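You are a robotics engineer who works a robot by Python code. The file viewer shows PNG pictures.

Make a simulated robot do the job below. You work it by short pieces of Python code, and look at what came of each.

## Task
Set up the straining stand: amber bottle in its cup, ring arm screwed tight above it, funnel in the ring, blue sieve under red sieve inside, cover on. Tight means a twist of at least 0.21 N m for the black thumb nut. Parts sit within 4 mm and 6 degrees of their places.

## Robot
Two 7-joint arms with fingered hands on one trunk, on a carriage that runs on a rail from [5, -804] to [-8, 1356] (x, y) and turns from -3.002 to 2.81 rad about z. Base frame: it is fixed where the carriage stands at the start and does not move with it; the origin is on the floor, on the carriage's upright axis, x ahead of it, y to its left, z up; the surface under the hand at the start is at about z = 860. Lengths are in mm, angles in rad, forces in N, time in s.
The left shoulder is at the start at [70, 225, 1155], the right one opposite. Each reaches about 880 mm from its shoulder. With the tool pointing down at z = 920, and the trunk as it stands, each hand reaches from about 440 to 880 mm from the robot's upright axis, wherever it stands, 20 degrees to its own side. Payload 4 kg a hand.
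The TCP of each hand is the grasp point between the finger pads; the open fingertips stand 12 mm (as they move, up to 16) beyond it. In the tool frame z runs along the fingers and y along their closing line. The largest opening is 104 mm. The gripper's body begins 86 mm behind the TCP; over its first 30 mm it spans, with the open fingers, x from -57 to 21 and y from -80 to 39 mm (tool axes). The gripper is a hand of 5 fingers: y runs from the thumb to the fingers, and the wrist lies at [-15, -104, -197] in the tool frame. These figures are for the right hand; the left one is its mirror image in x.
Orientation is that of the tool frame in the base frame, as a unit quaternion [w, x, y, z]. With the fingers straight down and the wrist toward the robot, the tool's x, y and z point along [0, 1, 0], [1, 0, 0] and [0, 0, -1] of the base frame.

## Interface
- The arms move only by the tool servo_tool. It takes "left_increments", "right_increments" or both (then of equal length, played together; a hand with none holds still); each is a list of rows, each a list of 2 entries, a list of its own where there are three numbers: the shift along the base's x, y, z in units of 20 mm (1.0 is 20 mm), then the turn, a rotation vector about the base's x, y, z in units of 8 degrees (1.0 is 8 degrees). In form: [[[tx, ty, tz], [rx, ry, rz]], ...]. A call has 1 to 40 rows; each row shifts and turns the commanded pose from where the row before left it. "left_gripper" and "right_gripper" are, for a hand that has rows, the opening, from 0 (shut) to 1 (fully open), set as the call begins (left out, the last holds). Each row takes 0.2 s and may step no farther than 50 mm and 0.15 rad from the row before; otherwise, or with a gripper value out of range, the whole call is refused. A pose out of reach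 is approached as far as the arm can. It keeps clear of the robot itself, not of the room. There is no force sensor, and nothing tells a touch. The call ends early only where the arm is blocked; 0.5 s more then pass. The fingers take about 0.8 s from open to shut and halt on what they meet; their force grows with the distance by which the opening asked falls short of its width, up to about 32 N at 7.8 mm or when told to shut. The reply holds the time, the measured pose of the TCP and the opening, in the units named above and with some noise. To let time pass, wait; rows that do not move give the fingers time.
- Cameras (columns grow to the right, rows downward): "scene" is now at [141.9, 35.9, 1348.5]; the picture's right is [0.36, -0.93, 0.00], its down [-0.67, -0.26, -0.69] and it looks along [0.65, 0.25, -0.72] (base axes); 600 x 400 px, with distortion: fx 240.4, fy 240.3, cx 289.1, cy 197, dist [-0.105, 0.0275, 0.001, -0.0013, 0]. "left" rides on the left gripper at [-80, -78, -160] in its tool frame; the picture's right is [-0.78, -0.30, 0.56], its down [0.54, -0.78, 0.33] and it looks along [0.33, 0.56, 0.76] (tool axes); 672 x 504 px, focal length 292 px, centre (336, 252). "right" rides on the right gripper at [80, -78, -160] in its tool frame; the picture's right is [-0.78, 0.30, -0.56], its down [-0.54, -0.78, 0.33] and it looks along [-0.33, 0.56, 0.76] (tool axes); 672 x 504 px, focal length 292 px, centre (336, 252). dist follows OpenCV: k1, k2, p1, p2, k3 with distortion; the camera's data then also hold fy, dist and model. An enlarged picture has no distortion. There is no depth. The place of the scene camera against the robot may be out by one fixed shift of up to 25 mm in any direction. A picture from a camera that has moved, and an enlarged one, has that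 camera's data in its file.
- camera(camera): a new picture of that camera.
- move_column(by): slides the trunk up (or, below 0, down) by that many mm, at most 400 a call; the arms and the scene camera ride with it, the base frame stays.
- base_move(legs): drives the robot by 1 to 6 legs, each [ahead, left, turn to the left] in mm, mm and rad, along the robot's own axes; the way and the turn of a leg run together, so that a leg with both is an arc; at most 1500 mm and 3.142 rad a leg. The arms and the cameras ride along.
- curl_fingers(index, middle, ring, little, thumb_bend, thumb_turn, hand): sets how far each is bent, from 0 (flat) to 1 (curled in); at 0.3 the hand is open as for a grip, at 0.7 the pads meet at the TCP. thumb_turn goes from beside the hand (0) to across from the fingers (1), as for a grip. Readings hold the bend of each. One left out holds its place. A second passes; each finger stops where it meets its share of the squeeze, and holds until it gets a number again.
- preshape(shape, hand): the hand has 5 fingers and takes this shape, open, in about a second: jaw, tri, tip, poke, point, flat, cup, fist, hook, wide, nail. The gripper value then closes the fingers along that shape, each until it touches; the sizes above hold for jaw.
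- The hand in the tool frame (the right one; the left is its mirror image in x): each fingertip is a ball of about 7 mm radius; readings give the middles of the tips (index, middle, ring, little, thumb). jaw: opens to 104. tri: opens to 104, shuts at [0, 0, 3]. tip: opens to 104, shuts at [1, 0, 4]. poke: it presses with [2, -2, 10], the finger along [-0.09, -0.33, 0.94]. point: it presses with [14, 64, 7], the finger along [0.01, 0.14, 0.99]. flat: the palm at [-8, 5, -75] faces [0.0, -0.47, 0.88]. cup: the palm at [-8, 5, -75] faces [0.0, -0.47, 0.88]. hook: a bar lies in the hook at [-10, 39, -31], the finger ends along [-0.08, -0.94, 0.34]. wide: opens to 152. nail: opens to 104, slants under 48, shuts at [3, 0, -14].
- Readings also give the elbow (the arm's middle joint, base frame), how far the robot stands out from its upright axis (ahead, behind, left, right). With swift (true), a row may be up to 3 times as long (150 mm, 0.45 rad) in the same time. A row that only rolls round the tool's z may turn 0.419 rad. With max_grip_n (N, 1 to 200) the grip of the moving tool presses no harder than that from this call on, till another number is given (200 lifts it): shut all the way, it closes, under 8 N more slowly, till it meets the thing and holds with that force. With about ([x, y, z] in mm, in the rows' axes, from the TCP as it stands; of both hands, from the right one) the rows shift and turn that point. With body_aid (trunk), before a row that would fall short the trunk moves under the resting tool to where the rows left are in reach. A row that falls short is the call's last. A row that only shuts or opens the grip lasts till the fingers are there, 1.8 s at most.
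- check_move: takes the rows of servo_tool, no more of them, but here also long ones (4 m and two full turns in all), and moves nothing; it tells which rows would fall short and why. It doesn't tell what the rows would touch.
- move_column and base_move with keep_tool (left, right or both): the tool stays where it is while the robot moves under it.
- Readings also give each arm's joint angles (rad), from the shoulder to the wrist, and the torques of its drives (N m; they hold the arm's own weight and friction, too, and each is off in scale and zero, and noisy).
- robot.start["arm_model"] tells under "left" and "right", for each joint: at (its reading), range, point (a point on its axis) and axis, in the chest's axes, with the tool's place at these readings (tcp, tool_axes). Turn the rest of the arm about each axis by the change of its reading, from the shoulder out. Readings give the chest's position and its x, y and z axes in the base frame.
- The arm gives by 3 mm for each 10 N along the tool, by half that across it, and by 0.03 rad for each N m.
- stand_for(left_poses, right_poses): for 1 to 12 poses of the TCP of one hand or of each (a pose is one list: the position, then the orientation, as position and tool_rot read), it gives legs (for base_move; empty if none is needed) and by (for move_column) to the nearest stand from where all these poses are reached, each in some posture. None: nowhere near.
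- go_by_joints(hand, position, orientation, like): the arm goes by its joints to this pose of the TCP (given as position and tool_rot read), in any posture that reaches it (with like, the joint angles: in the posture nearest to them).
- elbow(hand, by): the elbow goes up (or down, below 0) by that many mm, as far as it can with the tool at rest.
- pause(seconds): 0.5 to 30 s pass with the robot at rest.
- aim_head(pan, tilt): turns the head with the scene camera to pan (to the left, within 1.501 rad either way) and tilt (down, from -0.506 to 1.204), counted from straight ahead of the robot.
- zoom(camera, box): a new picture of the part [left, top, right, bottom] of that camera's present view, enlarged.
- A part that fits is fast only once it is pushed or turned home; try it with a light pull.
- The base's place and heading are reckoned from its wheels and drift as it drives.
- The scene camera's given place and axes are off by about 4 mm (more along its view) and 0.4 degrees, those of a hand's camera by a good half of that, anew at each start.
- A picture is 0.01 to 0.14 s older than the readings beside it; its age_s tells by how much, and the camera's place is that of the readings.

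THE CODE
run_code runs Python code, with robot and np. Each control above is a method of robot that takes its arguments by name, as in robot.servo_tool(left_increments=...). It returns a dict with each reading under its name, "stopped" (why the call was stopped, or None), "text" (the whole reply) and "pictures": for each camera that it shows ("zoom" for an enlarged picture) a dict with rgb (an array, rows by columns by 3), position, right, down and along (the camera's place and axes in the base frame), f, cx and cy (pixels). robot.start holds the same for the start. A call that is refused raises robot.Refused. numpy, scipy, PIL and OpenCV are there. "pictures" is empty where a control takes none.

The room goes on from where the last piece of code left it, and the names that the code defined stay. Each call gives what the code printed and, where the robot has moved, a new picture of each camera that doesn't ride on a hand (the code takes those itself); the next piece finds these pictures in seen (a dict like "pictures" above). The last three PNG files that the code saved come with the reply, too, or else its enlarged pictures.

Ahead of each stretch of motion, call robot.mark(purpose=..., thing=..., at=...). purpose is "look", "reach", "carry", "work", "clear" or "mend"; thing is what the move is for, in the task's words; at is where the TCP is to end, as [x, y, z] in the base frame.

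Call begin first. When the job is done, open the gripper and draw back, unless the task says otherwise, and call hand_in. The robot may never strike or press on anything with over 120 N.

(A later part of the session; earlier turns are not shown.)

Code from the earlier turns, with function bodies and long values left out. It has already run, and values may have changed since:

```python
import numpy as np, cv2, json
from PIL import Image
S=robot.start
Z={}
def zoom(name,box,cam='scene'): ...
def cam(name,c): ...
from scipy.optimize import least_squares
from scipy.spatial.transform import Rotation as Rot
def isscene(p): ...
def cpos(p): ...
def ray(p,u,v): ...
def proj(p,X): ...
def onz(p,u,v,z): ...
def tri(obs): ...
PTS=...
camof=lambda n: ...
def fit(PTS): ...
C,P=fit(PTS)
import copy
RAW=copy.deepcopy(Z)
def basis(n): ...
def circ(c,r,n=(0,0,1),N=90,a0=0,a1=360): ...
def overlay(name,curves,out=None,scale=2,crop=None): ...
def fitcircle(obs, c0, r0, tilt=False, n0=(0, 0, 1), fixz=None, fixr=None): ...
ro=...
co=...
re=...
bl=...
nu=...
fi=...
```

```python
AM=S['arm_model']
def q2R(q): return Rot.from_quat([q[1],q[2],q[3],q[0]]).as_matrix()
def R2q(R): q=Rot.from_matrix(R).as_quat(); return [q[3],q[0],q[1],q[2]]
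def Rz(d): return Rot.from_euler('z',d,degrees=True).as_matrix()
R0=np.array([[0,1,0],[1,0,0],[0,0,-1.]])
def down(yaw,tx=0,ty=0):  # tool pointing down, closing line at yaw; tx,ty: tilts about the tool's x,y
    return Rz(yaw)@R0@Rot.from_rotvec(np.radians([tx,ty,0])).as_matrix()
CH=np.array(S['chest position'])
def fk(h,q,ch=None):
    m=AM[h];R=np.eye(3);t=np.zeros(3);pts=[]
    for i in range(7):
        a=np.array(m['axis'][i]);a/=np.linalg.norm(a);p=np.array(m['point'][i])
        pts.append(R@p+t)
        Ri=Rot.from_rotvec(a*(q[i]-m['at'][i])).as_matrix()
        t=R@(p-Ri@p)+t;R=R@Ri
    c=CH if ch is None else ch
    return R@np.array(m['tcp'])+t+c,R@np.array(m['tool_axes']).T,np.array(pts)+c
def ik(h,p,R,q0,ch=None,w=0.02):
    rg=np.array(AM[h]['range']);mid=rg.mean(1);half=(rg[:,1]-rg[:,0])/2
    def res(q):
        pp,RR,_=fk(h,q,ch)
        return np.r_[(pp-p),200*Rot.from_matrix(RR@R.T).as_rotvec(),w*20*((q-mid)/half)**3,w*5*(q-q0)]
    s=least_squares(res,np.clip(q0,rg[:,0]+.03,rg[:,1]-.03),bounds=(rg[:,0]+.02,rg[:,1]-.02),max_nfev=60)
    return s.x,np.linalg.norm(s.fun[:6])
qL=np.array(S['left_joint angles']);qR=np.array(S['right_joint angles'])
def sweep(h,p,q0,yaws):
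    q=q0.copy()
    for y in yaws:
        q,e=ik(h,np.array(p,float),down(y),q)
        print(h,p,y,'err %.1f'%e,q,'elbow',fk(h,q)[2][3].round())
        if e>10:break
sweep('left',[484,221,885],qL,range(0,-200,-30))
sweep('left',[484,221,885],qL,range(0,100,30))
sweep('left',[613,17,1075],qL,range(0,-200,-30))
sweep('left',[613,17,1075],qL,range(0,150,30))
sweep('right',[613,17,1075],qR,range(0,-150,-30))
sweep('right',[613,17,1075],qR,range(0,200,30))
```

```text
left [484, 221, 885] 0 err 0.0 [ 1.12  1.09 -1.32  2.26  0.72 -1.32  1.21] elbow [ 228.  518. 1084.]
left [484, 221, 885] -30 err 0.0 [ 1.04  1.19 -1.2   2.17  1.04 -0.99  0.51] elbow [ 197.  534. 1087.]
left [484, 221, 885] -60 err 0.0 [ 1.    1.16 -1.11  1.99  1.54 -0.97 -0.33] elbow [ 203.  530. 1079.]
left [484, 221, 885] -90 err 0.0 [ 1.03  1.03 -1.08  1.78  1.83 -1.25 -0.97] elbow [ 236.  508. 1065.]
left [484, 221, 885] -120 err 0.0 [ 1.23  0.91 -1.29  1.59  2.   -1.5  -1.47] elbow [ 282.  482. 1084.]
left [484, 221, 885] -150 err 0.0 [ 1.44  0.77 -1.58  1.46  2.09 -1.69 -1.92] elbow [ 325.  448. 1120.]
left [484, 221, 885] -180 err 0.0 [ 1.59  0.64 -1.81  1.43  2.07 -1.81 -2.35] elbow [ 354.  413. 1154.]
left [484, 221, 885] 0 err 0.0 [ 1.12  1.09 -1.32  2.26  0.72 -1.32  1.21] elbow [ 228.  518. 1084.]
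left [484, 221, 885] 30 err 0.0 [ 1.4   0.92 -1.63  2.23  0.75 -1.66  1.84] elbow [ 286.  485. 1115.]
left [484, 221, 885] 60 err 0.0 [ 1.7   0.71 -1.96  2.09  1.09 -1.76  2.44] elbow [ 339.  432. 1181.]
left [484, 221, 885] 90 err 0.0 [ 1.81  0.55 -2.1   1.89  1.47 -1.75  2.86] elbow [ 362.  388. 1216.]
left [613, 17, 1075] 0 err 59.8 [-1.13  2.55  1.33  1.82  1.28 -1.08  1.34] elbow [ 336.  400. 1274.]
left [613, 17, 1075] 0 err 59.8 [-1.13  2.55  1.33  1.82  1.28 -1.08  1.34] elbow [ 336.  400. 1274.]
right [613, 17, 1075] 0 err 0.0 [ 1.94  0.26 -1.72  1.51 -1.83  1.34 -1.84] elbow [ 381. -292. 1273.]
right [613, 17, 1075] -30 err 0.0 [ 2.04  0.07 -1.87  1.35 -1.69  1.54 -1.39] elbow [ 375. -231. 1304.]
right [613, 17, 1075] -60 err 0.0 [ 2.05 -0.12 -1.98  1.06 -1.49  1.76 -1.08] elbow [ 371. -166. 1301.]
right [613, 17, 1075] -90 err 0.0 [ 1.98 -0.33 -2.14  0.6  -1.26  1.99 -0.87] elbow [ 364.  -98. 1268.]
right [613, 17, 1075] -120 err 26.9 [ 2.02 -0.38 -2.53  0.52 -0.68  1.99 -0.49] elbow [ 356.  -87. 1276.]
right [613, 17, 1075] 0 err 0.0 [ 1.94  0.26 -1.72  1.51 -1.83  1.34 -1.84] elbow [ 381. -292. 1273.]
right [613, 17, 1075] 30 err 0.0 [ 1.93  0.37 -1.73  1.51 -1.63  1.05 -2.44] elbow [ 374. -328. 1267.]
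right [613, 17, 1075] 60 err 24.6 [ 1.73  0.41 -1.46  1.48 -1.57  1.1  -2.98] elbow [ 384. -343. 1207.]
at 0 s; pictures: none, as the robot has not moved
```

```python
def rows_between(poses):
    rows=[]
    for (p0,Ra),(p1,Rb) in zip(poses[:-1],poses[1:]):
        rows.append([list((np.array(p1,float)-np.array(p0,float))/20),list(Rot.from_matrix(Rb@Ra.T).as_rotvec()/np.radians(8))])
    return rows
ST=dict(S)
def pose(h): return np.array(ST[h+'_position']),q2R(ST[h+'_tool_rot'])
def check(h,way):
    r=robot.check_move(**{h+'_increments':rows_between([pose(h)]+way)})
    print(r['text']);return r
r=check('left',[([681,421,1040],down(0)),([681,421,955],down(0)),([681,421,1130],down(0)),([615,-64,1130],down(0)),([615,-64,968],down(0)),([615,-64,1130],down(0)),([484,221,1050],down(-70)),([484,221,885],down(-142)),([484,221,1050],down(-142)),([613,17,1130],down(-70)),([613,17,1130],down(2)),([613,17,1060],down(2))])
print(r.keys())
q=ik('left',np.array([484,221,885.]),down(0),qL)[0]
sweep('left',[613,17,1075],q,range(0,-200,-30))
sweep('left',[613,17,1075],q,range(0,150,30))
```

```text
left hand would fall short: row 4, 5, 6, 7, 11 (row 4: the arm would meet the other arm; short by 102.0 mm and 0.0 rad; another posture of the arm reaches the last pose; with body_aid the robot looks for a place from which the rows are in reach)
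left fingertips at the last pose, as now bent (base frame): [[672.0, 13.0, 1057.0], [672.0, 30.0, 1056.0], [673.0, 47.0, 1060.0], [669.0, 62.0, 1079.0], [555.0, 15.0, 1058.0]]
dict_keys(['stopped', 'text', 'left hand would fall short', 'left fingertips at the last pose, as now bent (base frame)', 'pictures'])
left [613, 17, 1075] 0 err 0.0 [ 1.83  0.36 -1.57  1.58  1.21 -1.44  1.24] elbow [ 384.  325. 1239.]
left [613, 17, 1075] -30 err 0.0 [ 1.74  0.46 -1.45  1.56  1.35 -1.23  0.64] elbow [ 379.  357. 1208.]
left [613, 17, 1075] -60 err 0.0 [ 1.62  0.45 -1.29  1.41  1.62 -1.23 -0.08] elbow [ 384.  355. 1176.]
left [613, 17, 1075] -90 err 0.0 [ 1.6   0.33 -1.23  1.12  1.89 -1.43 -0.75] elbow [ 396.  319. 1171.]
left [613, 17, 1075] -120 err 0.0 [ 1.67  0.13 -1.3   0.71  2.08 -1.75 -1.38] elbow [ 407.  251. 1194.]
left [613, 17, 1075] -150 err 11.0 [ 1.85 -0.14 -2.22  0.29  2.84 -1.99 -2.1 ] elbow [ 395.  162. 1234.]
left [613, 17, 1075] 0 err 0.0 [ 1.83  0.36 -1.57  1.58  1.21 -1.44  1.24] elbow [ 384.  325. 1239.]
left [613, 17, 1075] 30 err 0.0 [ 2.    0.18 -1.81  1.44  1.38 -1.58  1.73] elbow [ 378.  267. 1292.]
left [613, 17, 1075] 60 err 0.0 [ 2.05 -0.01 -1.96  1.17  1.61 -1.76  2.08] elbow [ 374.  202. 1304.]
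left [613, 17, 1075] 90 err 0.0 [ 1.99 -0.19 -2.04  0.78  1.79 -1.99  2.34] elbow [ 376.  143. 1279.]
left [613, 17, 1075] 120 err 18.0 [ 2.04 -0.33 -2.55  0.57  2.44 -1.99  2.63] elbow [ 361.  104. 1282.]
at 0 s; pictures: scene
```

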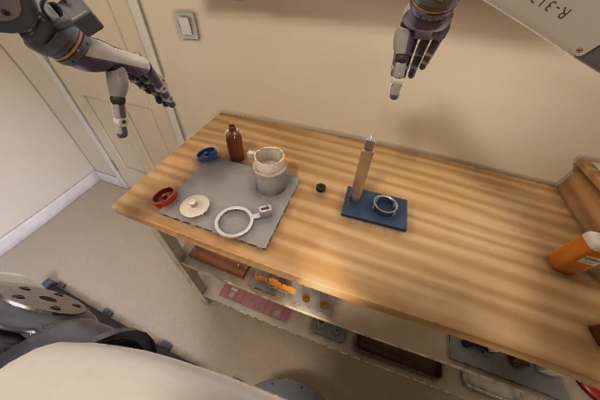

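```python
zoom('s_r',[440,120,600,330]);Z['s_r']['_scene']=True
def fixS(p):
    Rm=Rot.from_rotvec(C[0,3:]).as_matrix();p['position']=p['position']+C[0,:3]
    for k in('right','down','along'): p[k]=Rm@p[k]
fixS(Z['s_r'])
print('back edge',onz('b',300,75,860),onz('b',590,125,860),'left corner',onz('a',295,15,860),onz('a',0,265,860))
print('orange',onz('R0',425,462,860))
def toolR(z,yh):
    z=np.array(z,float);z/=np.linalg.norm(z);y=np.array(yh,float);y-=z*(y@z);y/=np.linalg.norm(y);return np.c_[np.cross(y,z),y,z]
Rp=toolR([0.25,0.85,-0.45],[1,0,0]);pp=np.array([610,-300,1040.])
print('cam',pp+Rp@[80,-78,-160],'wrist',pp+Rp@[-15,-104,-197])
def fakecam(h,p,R):
    s=1 if h=='right' else -1
    return dict(position=p+R@[80*s,-78,-160],right=R@[-.78,.30*s,-.56*s],down=R@[-.54*s,-.78,.33],along=R@[-.33*s,.56,.76],f=292,cx=336,cy=252)
fc=fakecam('right',pp,Rp)
print(proj(fc,[P['stud'],P['cup'],[615,-64,1090],[615,-64,1200]]))
r=check('right',[([615,-150,1160],Rot.from_rotvec(0.5*Rot.from_matrix(Rp@R0.T).as_rotvec()).as_matrix()@R0),(pp,Rp)])
print(ik('right',pp,Rp,qR))
```

```text
s_r (396, 600, 3) {'position': array([ 141.9,   35.9, 1348.5]), 'right': array([ 0.36, -0.93,  0.  ]), 'down': array([-0.67, -0.26, -0.69]), 'along': array([ 0.65,  0.25, -0.72]), 'f': 407.7, 'cx': 8.3, 'cy': 146.4, 'age_s': 0.083}
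back edge [940.67  45.37 860.  ] [ 957.39 -258.94  860.  ] left corner [940.56 656.61 860.  ] [356.46 638.9  860.  ]
orange [ 599.55 -487.32  860.  ]
cam [ 494.26 -382.08 1173.98] wrist [ 459.78 -452.4  1103.71]
[[ 22.59 319.92]
 [209.19 400.2 ]
 [ 62.88 302.26]
 [-93.48 198.33]]
every row is in reach
right fingertips at the last pose, as now bent (base frame): [[665.0, -308.0, 1050.0], [666.0, -315.0, 1034.0], [665.0, -326.0, 1021.0], [659.0, -349.0, 1016.0], [552.0, -286.0, 1031.0]]
(array([ 0.51,  1.15, -0.37,  1.75, -1.39,  0.6 , -2.49]), np.float64(0.009773868016127054))
at 0 s; pictures: scene, s_r.png
```

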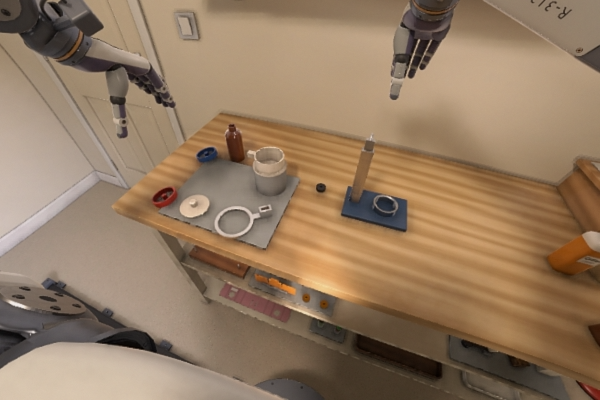

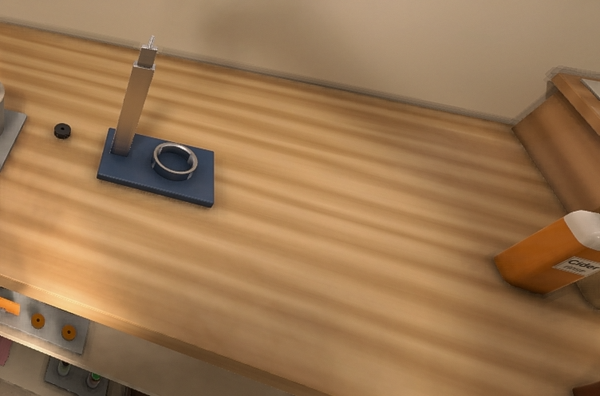

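```python
o,d=ray('R0',497,482);print('cider top if y=-520',o+d*(-520-o[1])/d[1])
for z,yh,pp in [([0,0.85,-0.5],[1,0,0],[640,-280,1040]),([0,0.9,-0.35],[1,0,0.0],[640,-270,1050]),([-0.05,0.9,-0.35],[1,0,-0.25],[630,-270,1040]),([-0.15,0.9,-0.35],[1,0,0],[650,-260,1060]),([0,0.92,-0.25],[1,0,0],[630,-260,1060])]:
    Rp=toolR(z,yh);pp=np.array(pp,float);fc=fakecam('right',pp,Rp)
    q,e=ik('right',pp,Rp,np.array([ 0.51,  1.15, -0.37,  1.75, -1.39,  0.6 , -2.49]))
    print('cam',fc['position'],'wrist',pp+Rp@[-15,-104,-197],q,round(e,1),fk('right',q)[2][3])
    print(proj(fc,[P['stud'],P['cup'],[615,-64,1090],[615,-64,1160]]).round().tolist())
```

```text
cider top if y=-520 [ 602.11 -520.    990.08]
cam [ 562.   -377.35 1190.08] wrist [ 536.   -457.41 1126.95] [ 0.81  0.93 -0.45  1.44 -1.35  1.03 -2.67] 0.0 [ 234.77 -491.16 1021.31]
[[48.0, 284.0], [226.0, 367.0], [78.0, 282.0], [-21.0, 225.0]]
cam [ 562.   -390.13 1182.55] wrist [ 536.   -459.04 1107.42] [ 0.74  0.87 -0.35  1.43 -1.28  1.01 -2.67] 0.0 [ 234.17 -479.89 1000.14]
[[104.0, 313.0], [265.0, 384.0], [126.0, 308.0], [44.0, 263.0]]
cam [ 580.47 -387.07 1188.07] wrist [ 535.63 -455.17 1121.58] [ 0.8   0.93 -0.46  1.45 -1.31  1.07 -2.42] 0.0 [ 233.01 -492.21 1021.23]
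[[93.0, 318.0], [271.0, 353.0], [115.0, 313.0], [11.0, 286.0]]
cam [ 597.48 -389.52 1196.2 ] wrist [ 577.47 -461.74 1122.36] [ 0.9   0.78 -0.41  1.24 -1.24  1.22 -2.75] 0.0 [ 274.95 -458.08 1015.31]
[[134.0, 296.0], [283.0, 367.0], [152.0, 299.0], [74.0, 258.0]]
cam [ 552.   -393.42 1179.16] wrist [ 526.   -454.04 1097.18] [ 0.66  0.85 -0.28  1.48 -1.24  0.98 -2.64] 0.0 [ 225.9  -475.68  985.31]
[[145.0, 322.0], [297.0, 387.0], [165.0, 315.0], [93.0, 275.0]]
at 0 s; pictures: none, as the robot has not moved
```

```python
from scipy.spatial.transform import Slerp
def upd(r):
    for k,v in r.items():
        if k not in('pictures','text'): ST[k]=v
    if r.get('stopped'): print('STOPPED',r['stopped'])
    return r
def path(start,way,v=35,w=0.12,sm=3):
    # way: (p,R[,v]) ; v in mm a row, w in rad a row; corners and ends are eased over sm rows
    ps=[np.array(start[0],float)];Rs=[start[1]];T=[0]
    for wp in way:
        p=np.array(wp[0],float);R=wp[1];vv=wp[2] if len(wp)>2 else v
        dt=max(np.linalg.norm(p-ps[-1])/vv,Rot.from_matrix(R@Rs[-1].T).magnitude()/w,1e-3)
        ps.append(p);Rs.append(R);T.append(T[-1]+dt)
    T=np.array(T);n=int(np.ceil(T[-1]+sm-1e-6));n=max(n,1);T=T*(n-sm)/T[-1] if n>sm else T
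    ps=np.array(ps);sl=Slerp(T,Rot.from_matrix(np.array(Rs)))
    out=[]
    for k in range(n+1):
        ts=np.clip(k-np.linspace(0,sm,13),0,T[-1])
        out.append((np.array([np.interp(ts,T,ps[:,j]).mean() for j in range(3)]),sl(ts).mean().as_matrix()))
    out[0]=(ps[0],Rs[0]);out[-1]=(ps[-1],Rs[-1])
    return out
ZERO=[[0,0,0],[0,0,0]]
def show(h):
    p,R=pose(h);y=R[:,1]
    print(h,p,'yaw %.1f'%np.degrees(np.arctan2(y[1],y[0])),'z',R[:,2].round(3).tolist(),'w',ST[h+'_grip_width'],'q',ST[h+'_joint angles'],'t',ST['clock'])
def move(left=None,right=None,gl=None,gr=None,v=35,w=0.12,sm=3,start=None,**kw):
    rows={}
    for h,way in(('left',left),('right',right)):
        if way is not None: rows[h]=rows_between(path(start or pose(h),way,v,w,sm))
    n=max(len(r) for r in rows.values())
    for h in rows: rows[h]+=[ZERO]*(n-len(rows[h]))
    for i in range(0,n,40):
        a={h+'_increments':[[[float(x) for x in e] for e in row] for row in r[i:i+40]] for h,r in rows.items()}
        if gl is not None and i==0:a['left_gripper']=gl
        if gr is not None and i==0:a['right_gripper']=gr
        r=upd(robot.servo_tool(**a,**kw))
        if r.get('stopped'): print(r['text']);break
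    for h in rows: show(h)
    return r
def grip(h,g,n=1,**kw):
    r=upd(robot.servo_tool(**{h+'_increments':[ZERO]*n,h+'_gripper':g},**kw));show(h);print(ST[h+'_fingertips'],ST[h+'_bend']);return r
# pictures with the hand's pose kept beside them
META={}
def snap(name,c,box=None,save=True):
    r=robot.camera(camera=c) if box is None else robot.zoom(camera=c,box=[int(round(b)) for b in box])
    p=r['pictures'][c if box is None else 'zoom'];RAW[name]=copy.deepcopy(p)
    META[name]=dict(cam=c,L=pose('left'),R=pose('right'));Z[name]=corrected(name)
    if save: Image.fromarray(p['rgb']).save(name+'.png')
    return Z[name]
def camR(p): return np.c_[p['right'],p['down'],p['along']]
CAL={}
for c,i,n in(('scene',0,'a'),('left',1,'L0'),('right',2,'R0')):
    Rc=camR(RAW[n]);CAL[c]=np.r_[Rc.T@C[i,:3],Rc.T@C[i,3:]]
for n in RAW: META[n]=dict(cam={'S':'scene','L':'left','R':'right'}[camof(n)],L=pose('left'),R=pose('right'))
def corrected(name,cal=None):
    p=dict(RAW[name]);c=(cal or CAL)[META[name]['cam']];Rc=camR(p)
    p['position']=p['position']+Rc@c[:3];Rn=Rc@Rot.from_rotvec(c[3:6]).as_matrix()
    p['right'],p['down'],p['along']=Rn.T;return p
robot.mark(purpose='reach',thing='amber bottle',at=[681,421,938])
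r=upd(robot.preshape(shape='tri',hand='left'));print(r['text'])
RPARK=(np.array([640,-270,1070.]),toolR([0,0.9,-0.35],[1,0,0]))
r=move(left=[([600,420,1090],down(0)),([675,421,1030],down(0))],right=[([635,-170,1150],toolR([0,0.5,-0.87],[1,0,0])),RPARK],gl=0.85)
print(r['text'])
snap('L1','left');snap('R1','right');
```

```text
clock: 0.9
left_position: [410.1, 410.4, 1150.2]
left_tool_rot: [0.001, 0.707, 0.707, 0.0]
left_grip_width: 102.1
left_shape: tri
left_bend: [0.31, 0.3, 0.92, 0.92, 0.3, 0.97]
left_fingertips: [[-8.8, 58.2, 2.7], [8.5, 59.2, 3.9], [25.5, -7.2, -49.7], [37.4, -9.1, -54.7], [0.7, -59.1, 2.3]]
left_joint angles: [0.311, 1.545, 0.389, 2.094, 1.576, -1.628, 0.515]
left_joint torques: [6.14, 11.8, 5.1, 0.04, -0.46, 0.79, 0.2]
left_elbow: [90.9, 566.8, 1159.4]
right_position: [626.4, -0.7, 1193.9]
right_tool_rot: [0.0, 0.707, 0.707, 0.001]
right_grip_width: 103.6
right_shape: jaw
right_bend: [0.3, 0.3, 0.3, 0.3, 0.3, 0.97]
right_fingertips: [[6.4, 57.9, 3.1], [-10.9, 59.1, 4.2], [-28.2, 59.1, 0.6], [-42.7, 57.5, -18.7], [0.5, -58.4, 1.5]]
right_joint angles: [1.923, 0.227, -1.368, 1.304, -1.881, 1.621, -2.103]
right_joint torques: [17.92, 0.62, 6.51, -1.82, -0.97, -0.32, 0.02]
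right_elbow: [383.2, -280.7, 1275.8]
trunk travel left (down, up): [-650.0, 290.0]
robot x, y, heading: [0.3, -3.2, 0.003]
stands out: [701.0, 228.0, 1577.0, 1024.0]
chest position: [-0.6, 0.3, 1154.2]
chest axes: [[1.0, 0.0, 0.0], [0.0, 1.0, 0.0], [0.0, 0.0, 1.0]]
head pan, tilt: [0.372, 0.805]
left [ 675.1  421.3 1031.5] yaw 0.0 z [0.001, -0.001, -1.0] w 88.0 q [-0.869, 2.292, 0.604, 1.311, 1.953, -0.703, 0.262] t 4.1
right [ 636.8 -270.1 1069. ] yaw 0.2 z [-0.004, 0.931, -0.365] w 103.6 q [0.986, 1.073, -0.808, 1.45, -0.937, 0.806, -2.77] t 4.1
clock: 4.1
left_position: [675.1, 421.3, 1031.5]
left_tool_rot: [0.001, 0.707, 0.707, 0.0]
left_grip_width: 88.0
left_shape: tri
left_bend: [0.36, 0.36, 0.95, 0.96, 0.37, 0.98]
left_fingertips: [[-8.4, 51.3, 4.1], [8.5, 50.9, 4.2], [25.0, -7.2, -54.7], [36.8, -8.0, -62.0], [-0.5, -52.0, 2.8]]
left_joint angles: [-0.869, 2.292, 0.604, 1.311, 1.953, -0.703, 0.262]
left_joint torques: [16.58, 5.67, 5.37, -1.69, -0.31, 0.86, 0.3]
left_elbow: [262.8, 471.7, 1293.4]
right_position: [636.8, -270.1, 1069.0]
right_tool_rot: [-0.399, 0.583, 0.586, 0.398]
right_grip_width: 103.6
right_shape: jaw
right_bend: [0.3, 0.3, 0.3, 0.3, 0.3, 0.97]
right_fingertips: [[6.4, 57.9, 3.1], [-10.9, 59.1, 4.2], [-28.2, 59.1, 0.6], [-42.7, 57.5, -18.7], [0.5, -58.4, 1.5]]
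right_joint angles: [0.986, 1.073, -0.808, 1.45, -0.937, 0.806, -2.77]
right_joint torques: [14.82, 6.51, 7.68, 1.96, 0.21, -0.54, 0.04]
right_elbow: [222.6, -519.1, 1070.4]
left joints allow a turn about the tool's z of: [0.873, -1.396]
right joints allow a turn about the tool's z of: [2.094, -0.175]
trunk travel left (down, up): [-650.0, 290.0]
robot x, y, heading: [0.3, -3.2, 0.003]
stands out: [749.0, 228.0, 1577.0, 1024.0]
chest position: [-0.5, 0.2, 1154.2]
chest axes: [[1.0, 0.0, -0.0001], [0.0, 1.0, 0.0001], [0.0001, -0.0001, 1.0]]
head pan, tilt: [0.372, 0.805]
at 4 s; pictures: scene, L1.png, R1.png
```

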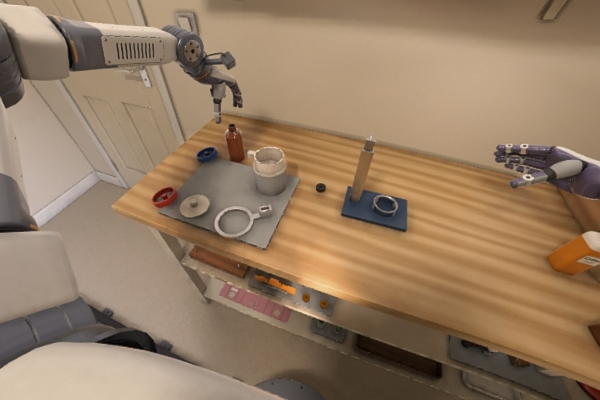

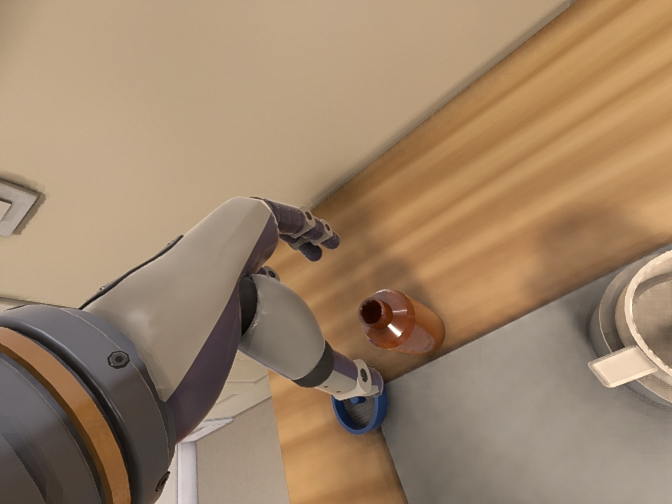

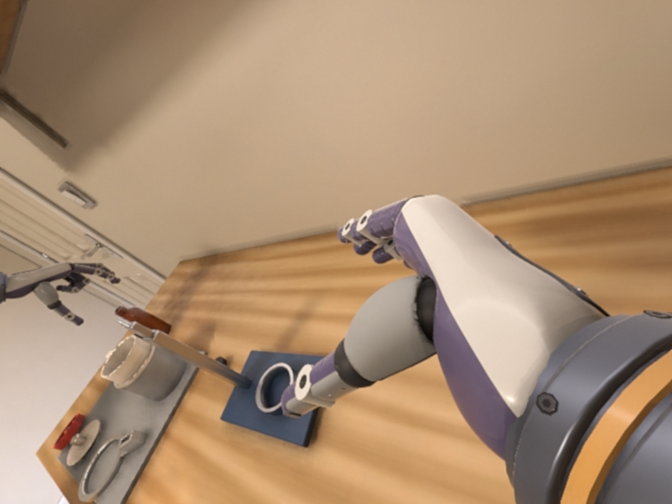

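```python
snap('L1a','left',[330,270,460,368]);snap('S1a','scene',[165,20,285,170]);snap('R1a','right',[0,235,150,348])
r=check('left',[([681,421,941],down(0)),([681,421,1100],down(0)),([615,-70,1190],down(0)),([615,-64,955],down(0)),([615,-64,1130],down(0)),([484,221,1050],down(-70)),([484,221,885],down(-142)),([484,221,1050],down(-142)),([613,17,1130],down(-70)),([613,17,1130],down(2)),([613,17,1060],down(2))])
```

```text
left hand would fall short: row 3, 4, 5, 6, 9, 10, 11 (row 3: joint 1, 2 at its end (1 is at the shoulder); short by 217.0 mm and 0.0 rad; another posture of the arm reaches the last pose; with body_aid the robot looks for a place from which the rows are in reach)
left fingertips at the last pose, as now bent (base frame): [[665.0, 10.0, 1055.0], [664.0, 27.0, 1055.0], [606.0, 41.0, 1114.0], [605.0, 53.0, 1121.0], [562.0, 15.0, 1056.0]]
at 4 s; pictures: scene, L1a.png, S1a.png, R1a.png
```

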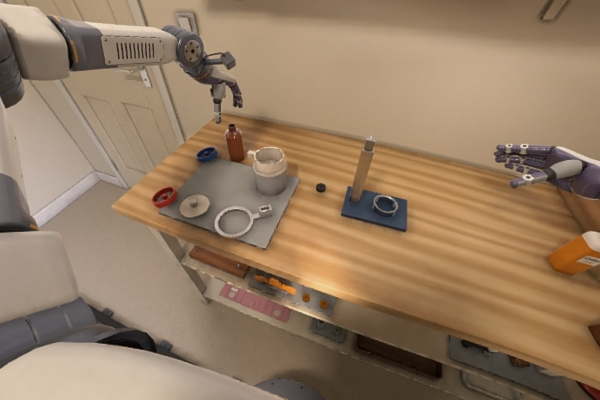

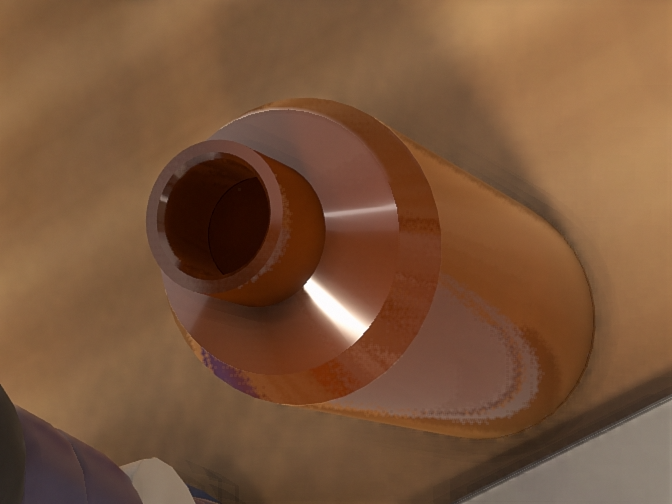

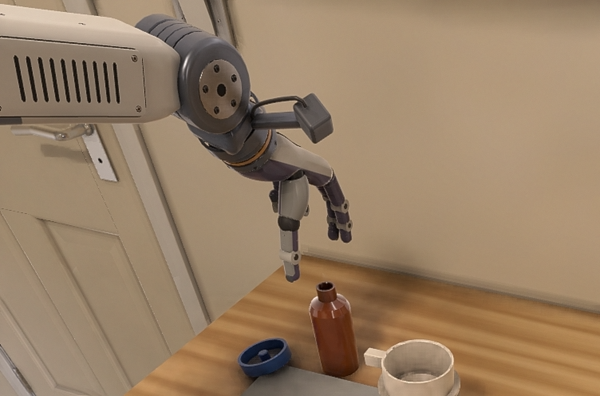

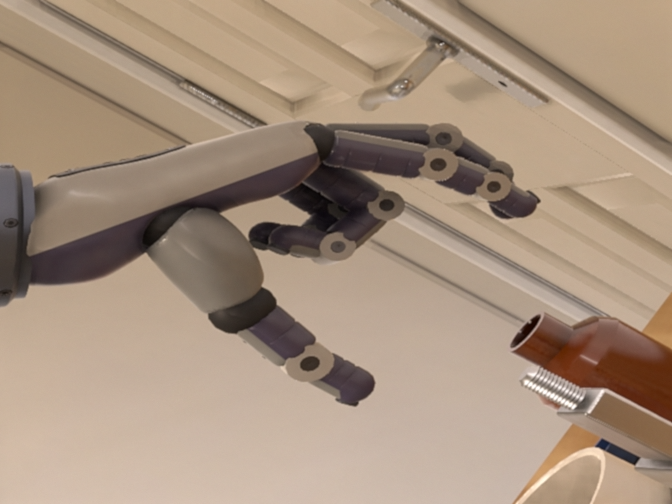

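```python
qn=np.array(ST['left_joint angles'])
def simj(q0,q1,N=11):
    for s in np.linspace(0,1,N):
        p,R,J=fk('left',q0+(q1-q0)*s)
        print(round(s,1),p.round(),'z',R[:,2].round(2),'elbow',J[3].round(),'wrist',J[5].round())
for g in ([1.5,0.7,-1.2,1.3,1.2,-1.2,0.8],[1.0,0.8,-0.5,1.3,1.0,-1.5,0.8]):
    q1,e=ik('left',np.array([681,421,1030.]),down(0),np.array(g),w=0.05);print(q1,e);simj(qn,q1)
```

```text
[ 1.5   0.99 -1.23  1.28  1.28 -1.21  0.28] 0.000787163977968363
0.0 [ 675.  420. 1031.] z [ 0. -0. -1.] elbow [ 258.  473. 1292.] wrist [ 570.  435. 1228.]
0.1 [ 633.  533. 1076.] z [ 0.05  0.06 -1.  ] elbow [ 200.  503. 1302.] wrist [ 518.  519. 1267.]
0.2 [ 578.  620. 1089.] z [ 0.06  0.06 -1.  ] elbow [ 147.  528. 1290.] wrist [ 462.  589. 1278.]
0.3 [ 527.  675. 1073.] z [ 0.07  0.02 -1.  ] elbow [ 106.  547. 1261.] wrist [ 413.  640. 1262.]
0.4 [ 496.  698. 1035.] z [ 0.06 -0.05 -1.  ] elbow [  84.  559. 1220.] wrist [ 385.  670. 1227.]
0.5 [491. 690. 990.] z [ 0.05 -0.13 -0.99] elbow [  82.  565. 1177.] wrist [ 382.  678. 1185.]
0.6 [511. 656. 953.] z [ 0.03 -0.2  -0.98] elbow [ 100.  564. 1138.] wrist [ 405.  663. 1150.]
0.7 [550. 604. 935.] z [ 0.   -0.24 -0.97] elbow [ 135.  557. 1111.] wrist [ 447.  627. 1132.]
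0.8 [598. 543. 942.] z [-0.02 -0.22 -0.98] elbow [ 181.  543. 1102.] wrist [ 498.  575. 1140.]
0.9 [644. 479. 975.] z [-0.03 -0.14 -0.99] elbow [ 229.  523. 1115.] wrist [ 544.  509. 1173.]
1.0 [ 681.  421. 1030.] z [ 0. -0. -1.] elbow [ 272.  499. 1147.] wrist [ 577.  436. 1227.]
[ 1.3   0.92 -0.87  1.28  1.11 -1.34  0.22] 0.01116769640587602
0.0 [ 675.  420. 1031.] z [ 0. -0. -1.] elbow [ 258.  473. 1292.] wrist [ 570.  435. 1228.]
0.1 [ 635.  529. 1074.] z [ 0.04  0.06 -1.  ] elbow [ 202.  504. 1298.] wrist [ 521.  516. 1266.]
0.2 [ 582.  613. 1089.] z [ 0.06  0.07 -1.  ] elbow [ 151.  529. 1284.] wrist [ 467.  583. 1279.]
0.3 [ 533.  668. 1076.] z [ 0.05  0.04 -1.  ] elbow [ 112.  548. 1254.] wrist [ 421.  633. 1266.]
0.4 [ 501.  694. 1041.] z [ 0.05 -0.02 -1.  ] elbow [  90.  560. 1213.] wrist [ 392.  664. 1235.]
0.5 [493. 691. 999.] z [ 0.03 -0.09 -1.  ] elbow [  87.  565. 1167.] wrist [ 387.  673. 1196.]
0.6 [510. 663. 963.] z [ 0.01 -0.15 -0.99] elbow [ 104.  563. 1125.] wrist [ 407.  662. 1162.]
0.7 [546. 616. 943.] z [-0.01 -0.18 -0.98] elbow [ 138.  554. 1094.] wrist [ 445.  630. 1143.]
0.8 [592. 556. 947.] z [-0.03 -0.18 -0.98] elbow [ 183.  537. 1079.] wrist [ 494.  579. 1147.]
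0.9 [640. 489. 977.] z [-0.03 -0.11 -0.99] elbow [ 234.  515. 1083.] wrist [ 541.  513. 1176.]
1.0 [ 681.  421. 1030.] z [-0. -0. -1.] elbow [ 283.  486. 1107.] wrist [ 577.  436. 1227.]
at 4 s; pictures: none, as the robot has not moved
```

```python
def seg_dist(p,a,b):
    t=np.clip((p-a)@(b-a)/((b-a)@(b-a)),0,1);return np.linalg.norm(p-a-t*(b-a))
for pa in ([640,420,1100],[560,400,1120],[500,400,1130]):
  qa,e=ik('left',np.array(pa,float),down(0),qn,w=0.05)
  for pb in ([560,250,1150],[580,120,1190],[615,-70,1200]):
    qb,e2=ik('left',np.array(pb,float),down(0),np.array([1.6,0.6,-1.2,1.6,1.2,-1.4,1.0]),w=0.05)
    tr=np.array([fk('left',qa+(qb-qa)*s)[0] for s in np.linspace(0,1,21)])
    print(pa,pb,qa,qb,'dev %.0f'%max(seg_dist(p,np.array(pa,float),np.array(pb,float)) for p in tr),'zmin',tr[tr[:,2].argmin()].round())
print('bottle top');bt=fitcircle({'Ld':[(217,77),(257,34),(277,57),(238,97)],'L1a':[(146,222),(218,139),(283,208),(208,294),(166,166),(265,266)],'f':[(292,73),(317,58),(337,67),(312,82)]},P['bottle'],12)
print(tri([('Ld',247,66),('L1a',214.5,216.5)]),tri([('Ld',247,66),('R1a',527,331)]),tri([('f',315,70),('R1a',527,331)]))
print('bottle base');bb=fitcircle({'Ld':[(467,203),(445,256),(402,276),(380,274)],'L1a':[(594,315),(575,255),(572,390),(520,430),(480,437)]},[681,421,860],25)
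overlay('L1a',[circ(*bt),circ(*bb),circ([bt[0][0],bt[0][1],951],26)],scale=1)
```

```text
[640, 420, 1100] [560, 250, 1150] [-0.72  2.2   0.7   1.4   1.86 -0.9   0.3 ] [ 1.96  0.97 -1.47  1.83  1.4  -1.5   0.86] dev 211 zmin [ 523.  471. 1036.]
[640, 420, 1100] [580, 120, 1190] [-0.72  2.2   0.7   1.4   1.86 -0.9   0.3 ] [ 2.08  0.6  -1.56  1.65  1.46 -1.52  1.05] dev 210 zmin [ 541.  485. 1012.]
[640, 420, 1100] [615, -70, 1200] [-0.72  2.2   0.7   1.4   1.86 -0.9   0.3 ] [ 2.07  0.05 -1.56  1.15  1.44 -1.51  1.1 ] dev 252 zmin [594. 453. 929.]
[560, 400, 1120] [560, 250, 1150] [-0.43  2.05  0.59  1.72  1.73 -1.02  0.47] [ 1.96  0.97 -1.47  1.83  1.4  -1.5   0.86] dev 122 zmin [ 516.  433. 1057.]
[560, 400, 1120] [580, 120, 1190] [-0.43  2.05  0.59  1.72  1.73 -1.02  0.47] [ 2.08  0.6  -1.56  1.65  1.46 -1.52  1.05] dev 118 zmin [ 546.  404. 1044.]
[560, 400, 1120] [615, -70, 1200] [-0.43  2.05  0.59  1.72  1.73 -1.02  0.47] [ 2.07  0.05 -1.56  1.15  1.44 -1.51  1.1 ] dev 151 zmin [588. 411. 985.]
[500, 400, 1130] [560, 250, 1150] [-0.16  1.91  0.46  1.91  1.68 -1.14  0.52] [ 1.96  0.97 -1.47  1.83  1.4  -1.5   0.86] dev 64 zmin [ 514.  387. 1073.]
[500, 400, 1130] [580, 120, 1190] [-0.16  1.91  0.46  1.91  1.68 -1.14  0.52] [ 2.08  0.6  -1.56  1.65  1.46 -1.52  1.05] dev 79 zmin [ 530.  375. 1067.]
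[500, 400, 1130] [615, -70, 1200] [-0.16  1.91  0.46  1.91  1.68 -1.14  0.52] [ 2.07  0.05 -1.56  1.15  1.44 -1.51  1.1 ] dev 141 zmin [ 590.  340. 1026.]
bottle top
c [681.94 421.76 980.57] r 12.07 n [0. 0. 1.] tilt 0.0 rms 0.60
(array([680.86, 421.44, 981.45]), array([0.79, 0.79])) (array([680.16, 420.38, 985.04]), array([2.45, 2.45])) (array([680.51, 419.83, 984.62]), array([2.66, 2.66]))
bottle base
c [680.44 421.58 858.12] r 24.28 n [0. 0. 1.] tilt 0.0 rms 0.52
at 4 s; pictures: ov_L1a.png
```

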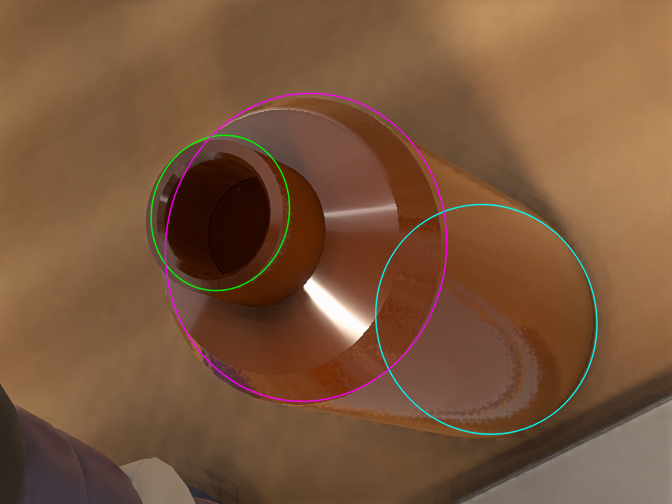

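```python
snap('R1b','right',[105,290,217,374],save=False);snap('R1c','right',[205,335,345,450],save=False);snap('R1d','right',[45,395,175,504],save=False)
snap('L1b','left',[560,290,672,410],save=False);snap('L1c','left',[320,360,432,444],save=False)
robot.mark(purpose='reach',thing='amber bottle',at=[681,421,938])
move(left=[([680.5,421.3,1000],down(0)),([680.5,421.3,938],down(0))],v=25,sm=2)
grip('left',0,max_grip_n=20)
snap('L2','left');snap('R2a','right',[40,250,152,362]);
```

```text
left [681.8 420.7 935.9] yaw 0.0 z [0.001, -0.001, -1.0] w 88.0 q [-1.049, 2.309, 0.576, 1.3, 1.895, -0.511, 0.323] t 5.7
left [681.6 421.  935.8] yaw 0.0 z [0.001, -0.001, -1.0] w 43.9 q [-1.049, 2.309, 0.576, 1.3, 1.895, -0.511, 0.321] t 7.9
[[-9.0, 29.1, 3.9], [8.6, 28.3, 4.5], [25.6, -6.7, -57.0], [36.0, -8.1, -63.4], [-0.5, -30.5, 3.1]] [0.53, 0.54, 0.96, 0.97, 0.53, 1.0]
at 8 s; pictures: scene, L2.png, R2a.png
```

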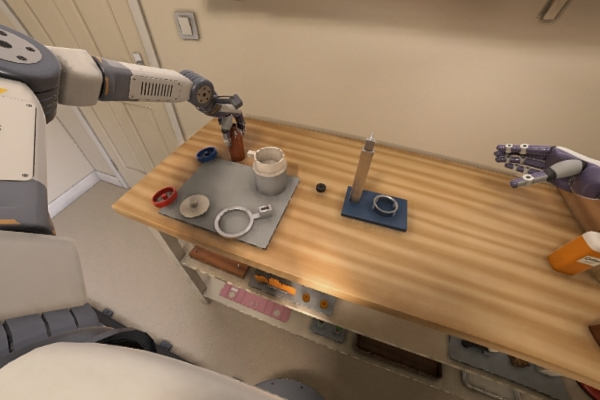

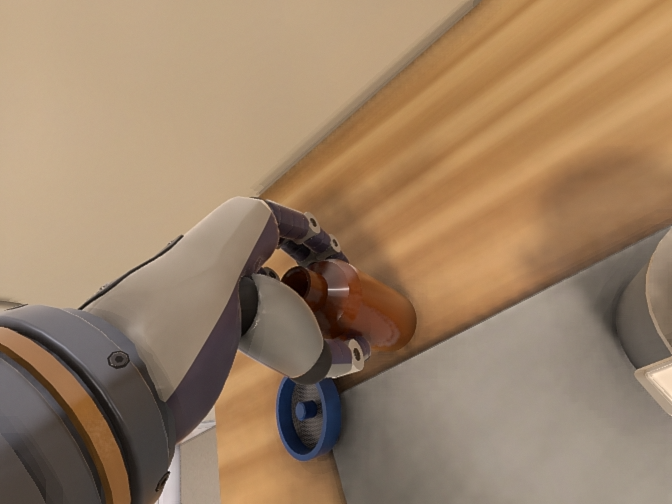

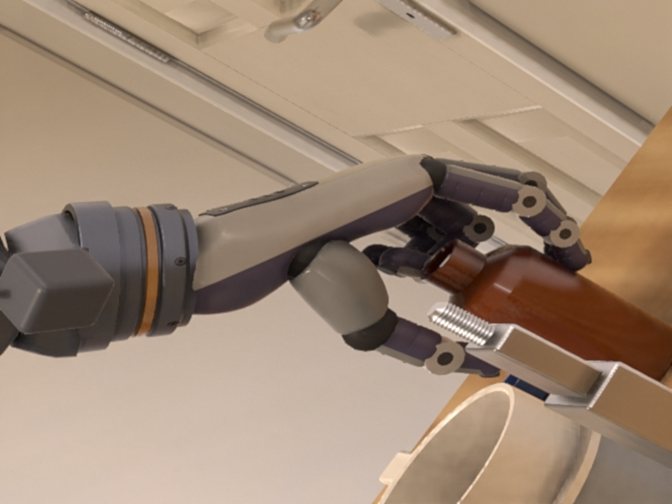

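```python
snap('L2b','left',[255,370,367,470],save=False);snap('L2a','left',[275,250,425,362],save=False)
robot.mark(purpose='carry',thing='amber bottle',at=[615,-64,950])
move(left=[([681.6,421,985],down(0),25),([490,400,1130],down(0))])
qa=np.array(ST['left_joint angles'])
pb=np.array([550,230,1170.])
qb,e2=ik('left',pb,down(0),np.array([1.9,0.7,-1.4,1.8,1.3,-1.4,0.9]),w=0.05)
tr=np.array([fk('left',qa+(qb-qa)*s)[0] for s in np.linspace(0,1,11)]);print(qb,tr)
try:
    r=upd(robot.go_by_joints(hand='left',position=pb.tolist(),orientation=[float(x) for x in R2q(down(0))],like=qb.tolist()));show('left')
except robot.Refused as e: print('refused',e)
r=check('left',[([615,-70,1190],down(0)),([615,-64,950],down(0)),([615,-64,1130],down(0)),([484,221,1050],down(-70)),([484,221,885],down(-142)),([484,221,1050],down(-142)),([613,17,1130],down(-70)),([613,17,1130],down(2)),([613,17,1060],down(2))])
snap('L3','left');
```

```text
left [ 489.4  400.5 1130.7] yaw -0.2 z [-0.003, 0.006, -1.0] w 40.9 q [-0.03, 1.95, 0.311, 1.941, 1.719, -1.107, 0.515] t 10.6
[ 2.05  0.93 -1.53  1.84  1.45 -1.51  0.91] [[ 488.25  400.32 1129.53]
 [ 476.97  429.78 1122.17]
 [ 472.77  440.97 1108.65]
 [ 477.02  435.01 1094.49]
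 [ 488.34  414.52 1084.56]
 [ 503.53  383.32 1081.93]
 [ 519.02  346.04 1087.48]
 [ 532.04  307.63 1100.34]
 [ 541.35  272.88 1118.92]
 [ 547.09  245.96 1142.09]
 [ 550.    230.   1170.  ]]
refused it found no way there; nothing moved
left hand would fall short: row 1, 2, 3, 4, 7, 8, 9 (row 1: joint 2 at its end (1 is at the shoulder); short by 177.0 mm and 0.0 rad; another posture of the arm reaches the last pose; with body_aid the robot looks for a place from which the rows are in reach)
left fingertips at the last pose, as now bent (base frame): [[641.0, 9.0, 1056.0], [640.0, 28.0, 1056.0], [607.0, 41.0, 1125.0], [606.0, 53.0, 1130.0], [582.0, 16.0, 1057.0]]
at 11 s; pictures: scene, L3.png
```

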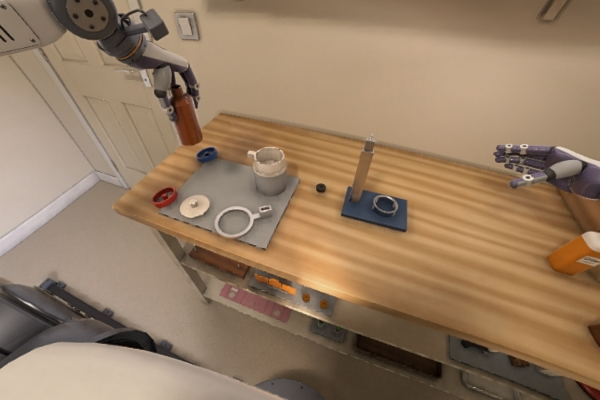

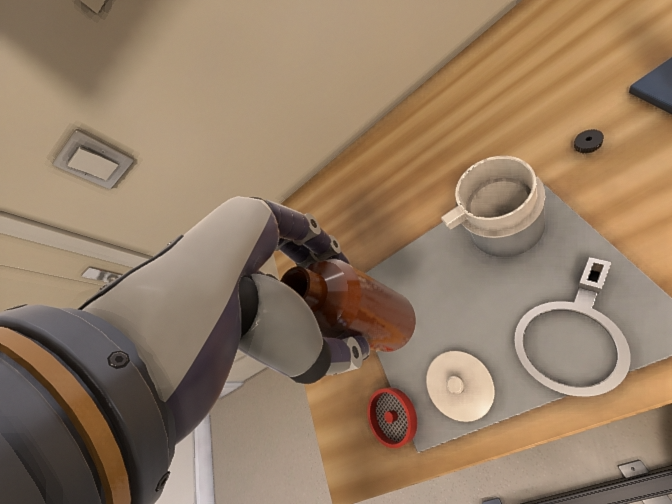

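```python
snap('L3a','left',[430,145,570,262],save=False);snap('L3b','left',[500,250,650,405],save=False);snap('L3c','left',[355,340,505,455],save=False);snap('L3d','left',[560,60,672,160],save=False)
qa=np.array(ST['left_joint angles']);pa=fk('left',qa)[0]
cands=[]
for pb in ([540,230,1200],[520,230,1180],[500,250,1170],[500,200,1200],[480,280,1150],[520,150,1200]):
  for g in ([1.9,0.7,-1.4,1.8,1.3,-1.4,0.9],[1.5,0.7,-0.8,1.8,1.3,-1.7,0.9]):
    qb,e2=ik('left',np.array(pb,float),down(0),np.array(g),w=0.05)
    F=[fk('left',qa+(qb-qa)*s) for s in np.linspace(0,1,21)];tr=np.array([f[0] for f in F])
    print(pb,qb,'sink %.0f'%(min(pa[2],pb[2])-tr[:,2].min()),'dev %.0f'%max(seg_dist(p,pa,np.array(pb,float)) for p in tr),'tilt %.0f'%max(np.degrees(np.arccos(-f[1][2,2])) for f in F))
```

```text
code21:9: RuntimeWarning: invalid value encountered in arccos
  print(pb,qb,'sink %.0f'%(min(pa[2],pb[2])-tr[:,2].min()),'dev %.0f'%max(seg_dist(p,pa,np.array(pb,float)) for p in tr),'tilt %.0f'%max(np.degrees(np.arccos(-f[1][2,2])) for f in F))
[540, 230, 1200] [ 2.13  0.91 -1.53  1.81  1.51 -1.55  0.89] sink 36 dev 49 tilt 24
[540, 230, 1200] [ 2.08  0.91 -1.46  1.81  1.49 -1.59  0.89] sink 35 dev 48 tilt 23
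[520, 230, 1180] [ 2.11  0.97 -1.53  1.92  1.5  -1.55  0.95] sink 38 dev 46 tilt 22
[520, 230, 1180] [ 2.05  0.96 -1.46  1.92  1.48 -1.58  0.95] sink 37 dev 46 tilt 22
[500, 250, 1170] [ 2.09  1.06 -1.5   2.    1.5  -1.56  0.94] sink 35 dev 45 tilt 20
[500, 250, 1170] [ 2.03  1.05 -1.43  2.    1.48 -1.59  0.94] sink 34 dev 46 tilt 19
[500, 200, 1200] [ 2.19  0.9  -1.54  1.94  1.56 -1.58  1.03] sink 30 dev 44 tilt 25
[500, 200, 1200] [ 2.14  0.9  -1.48  1.94  1.54 -1.61  1.03] sink 30 dev 43 tilt 25
[480, 280, 1150] [ 2.03  1.18 -1.45  2.08  1.48 -1.56  0.9 ] sink 34 dev 49 tilt 16
[480, 280, 1150] [ 1.95  1.18 -1.36  2.08  1.47 -1.59  0.89] sink 34 dev 49 tilt 15
[520, 150, 1200] [ 2.19  0.75 -1.57  1.86  1.54 -1.55  1.11] sink 38 dev 54 tilt 30
[520, 150, 1200] [ 2.14  0.75 -1.52  1.86  1.52 -1.59  1.11] sink 39 dev 54 tilt 29
at 11 s; pictures: 052_zoom.png, 053_zoom.png, 054_zoom.png
```

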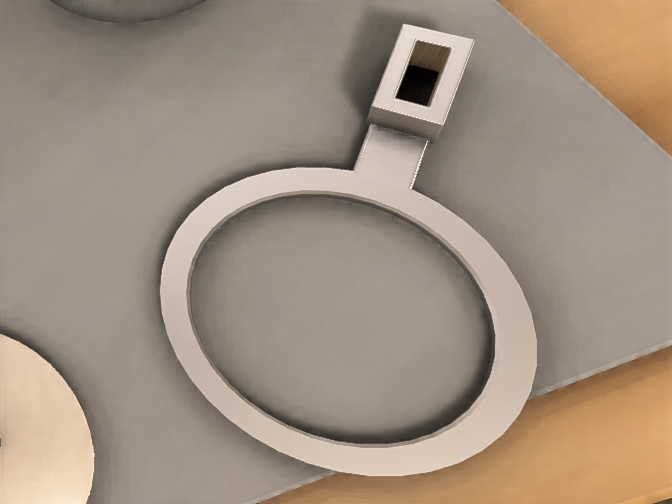

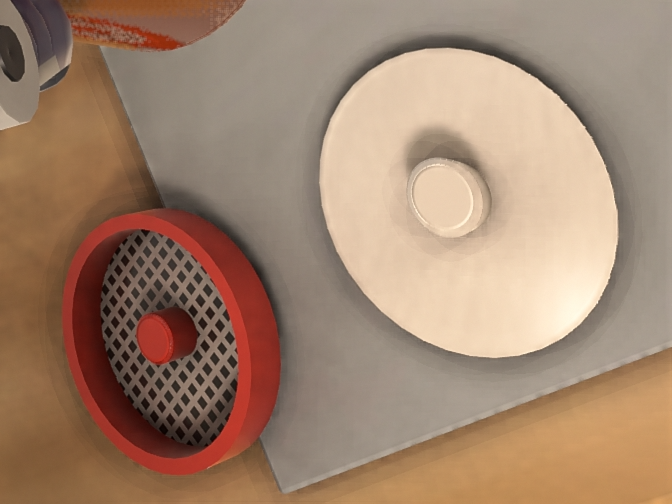

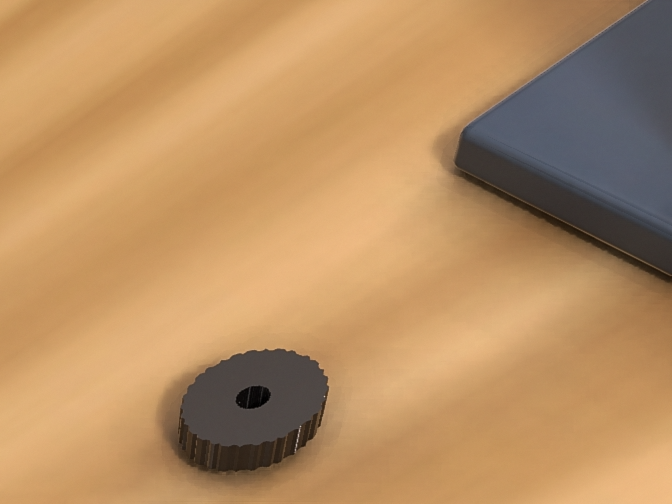

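```python
for pb in ([520,230,1190],[500,250,1170],[480,280,1150],[470,330,1140]):
    qb,e2=ik('left',np.array(pb,float),down(0),np.array([1.5,0.7,-0.8,1.8,1.3,-1.7,0.9]),w=0.05)
    try:
        r=upd(robot.go_by_joints(hand='left',position=pb,orientation=[float(x) for x in R2q(down(0))],like=qb.tolist()));show('left');print(r['text']);break
    except robot.Refused as e: print(pb,'refused',e)
r=check('left',[([615,-70,1190],down(0)),([615,-64,950],down(0)),([615,-64,1130],down(0)),([484,221,1050],down(-70)),([484,221,885],down(-142)),([484,221,1050],down(-142)),([613,17,1130],down(-70)),([613,17,1130],down(2)),([613,17,1060],down(2))])
snap('L4','left');
```

```text
[520, 230, 1190] refused it found no way there; nothing moved
[500, 250, 1170] refused it found no way there; nothing moved
[480, 280, 1150] refused it found no way there; nothing moved
left [ 469.1  331.  1141.7] yaw -0.0 z [-0.001, -0.004, -1.0] w 40.8 q [1.784, 1.309, -1.178, 2.082, 1.464, -1.6, 0.75] t 15.1
clock: 15.1
left_position: [469.1, 331.0, 1141.7]
left_tool_rot: [0.001, 0.707, 0.707, -0.002]
left_grip_width: 40.8
left_shape: tri
left_bend: [0.54, 0.54, 1.0, 1.0, 0.55, 1.0]
left_fingertips: [[-8.1, 28.3, 4.0], [9.6, 27.7, 4.3], [25.5, -5.0, -65.1], [37.3, -5.9, -69.8], [0.8, -30.8, 2.7]]
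left_joint angles: [1.784, 1.309, -1.178, 2.082, 1.464, -1.6, 0.75]
left_joint torques: [9.45, -2.94, 5.74, -0.13, -0.77, 0.73, 0.29]
left_elbow: [169.0, 547.2, 1183.5]
right_position: [636.7, -269.9, 1069.2]
right_tool_rot: [-0.399, 0.583, 0.586, 0.398]
right_grip_width: 103.6
right_shape: jaw
right_bend: [0.3, 0.3, 0.3, 0.3, 0.3, 0.97]
right_fingertips: [[6.4, 57.9, 3.1], [-10.9, 59.1, 4.2], [-28.2, 59.1, 0.6], [-42.7, 57.5, -18.7], [0.5, -58.4, 1.5]]
right_joint angles: [1.002, 1.077, -0.822, 1.45, -0.932, 0.806, -2.768]
right_joint torques: [13.98, 5.7, 7.73, 0.85, 0.39, -0.59, -0.07]
right_elbow: [225.1, -516.5, 1071.0]
trunk travel left (down, up): [-650.0, 290.0]
robot x, y, heading: [0.3, -3.2, 0.003]
stands out: [714.0, 228.0, 1577.0, 1024.0]
chest position: [-0.3, 0.5, 1152.7]
chest axes: [[1.0, 0.0, 0.0], [0.0, 1.0, -0.0001], [0.0, 0.0001, 1.0]]
head pan, tilt: [0.372, 0.805]
every row is in reach
left fingertips at the last pose, as now bent (base frame): [[642.0, 8.0, 1054.0], [641.0, 27.0, 1054.0], [608.0, 41.0, 1123.0], [607.0, 52.0, 1128.0], [583.0, 16.0, 1055.0]]
at 15 s; pictures: scene, L4.png
```

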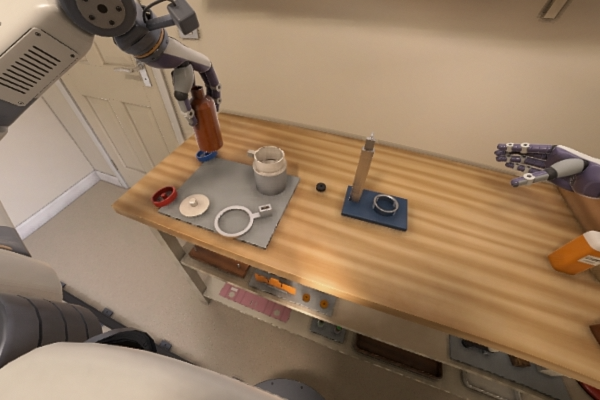

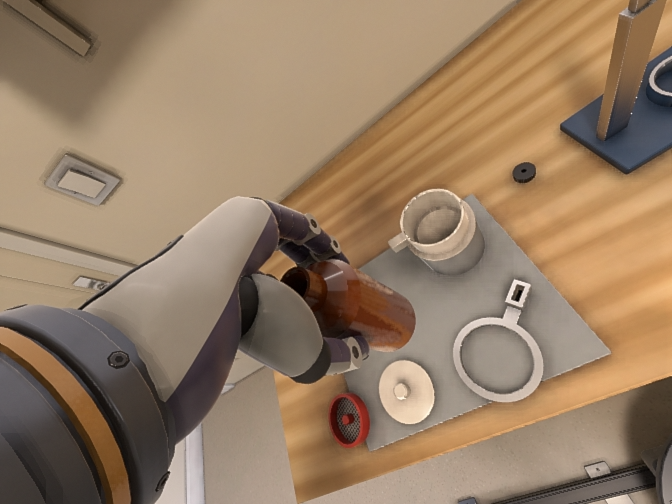

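```python
snap('L4a','left',[555,0,672,180],save=False)
robot.mark(purpose='carry',thing='amber bottle',at=[615,-64,950])
move(left=[([490,-10,1110],down(0),40),([550,-80,1080],down(0)),([615,-70,1020],down(0),28),([615.5,-64,980],down(0),18)])
def around(name,c,X,half=40,save=True):
    # enlarged picture about a point in the room; half: pixels of the plain picture
    r=robot.camera(camera=c);RAW['_t']=r['pictures'][c];META['_t']=dict(cam=c);p=corrected('_t')
    u,v=proj(p,X)
    if c=='scene':
        x=(u-p['cx'])/p['f'];y=(v-p['cy'])/p['f'];k=p['dist'];r2=x*x+y*y;s=1+k[0]*r2+k[1]*r2*r2
        u=p['cx']+p['f']*x*s;v=p['cy']+p['f']*y*s
    H,W=p['rgb'].shape[:2];hw=half*W/H
    u=np.clip(u,hw,W-hw);v=np.clip(v,half,H-half)
    return snap(name,c,[u-hw,v-half,u+hw,v+half],save)
around('S5','scene',[615,-64,915],34);around('R5','right',[615,-64,915],45);around('L5','left',[615,-64,910],60);
```

```text
left [618.6 -64.6 977.8] yaw -0.0 z [0.001, 0.004, -1.0] w 39.8 q [1.616, 0.14, -1.564, 1.447, 0.983, -1.431, 1.346] t 19.5
at 20 s; pictures: scene, S5.png, R5.png, L5.png
```

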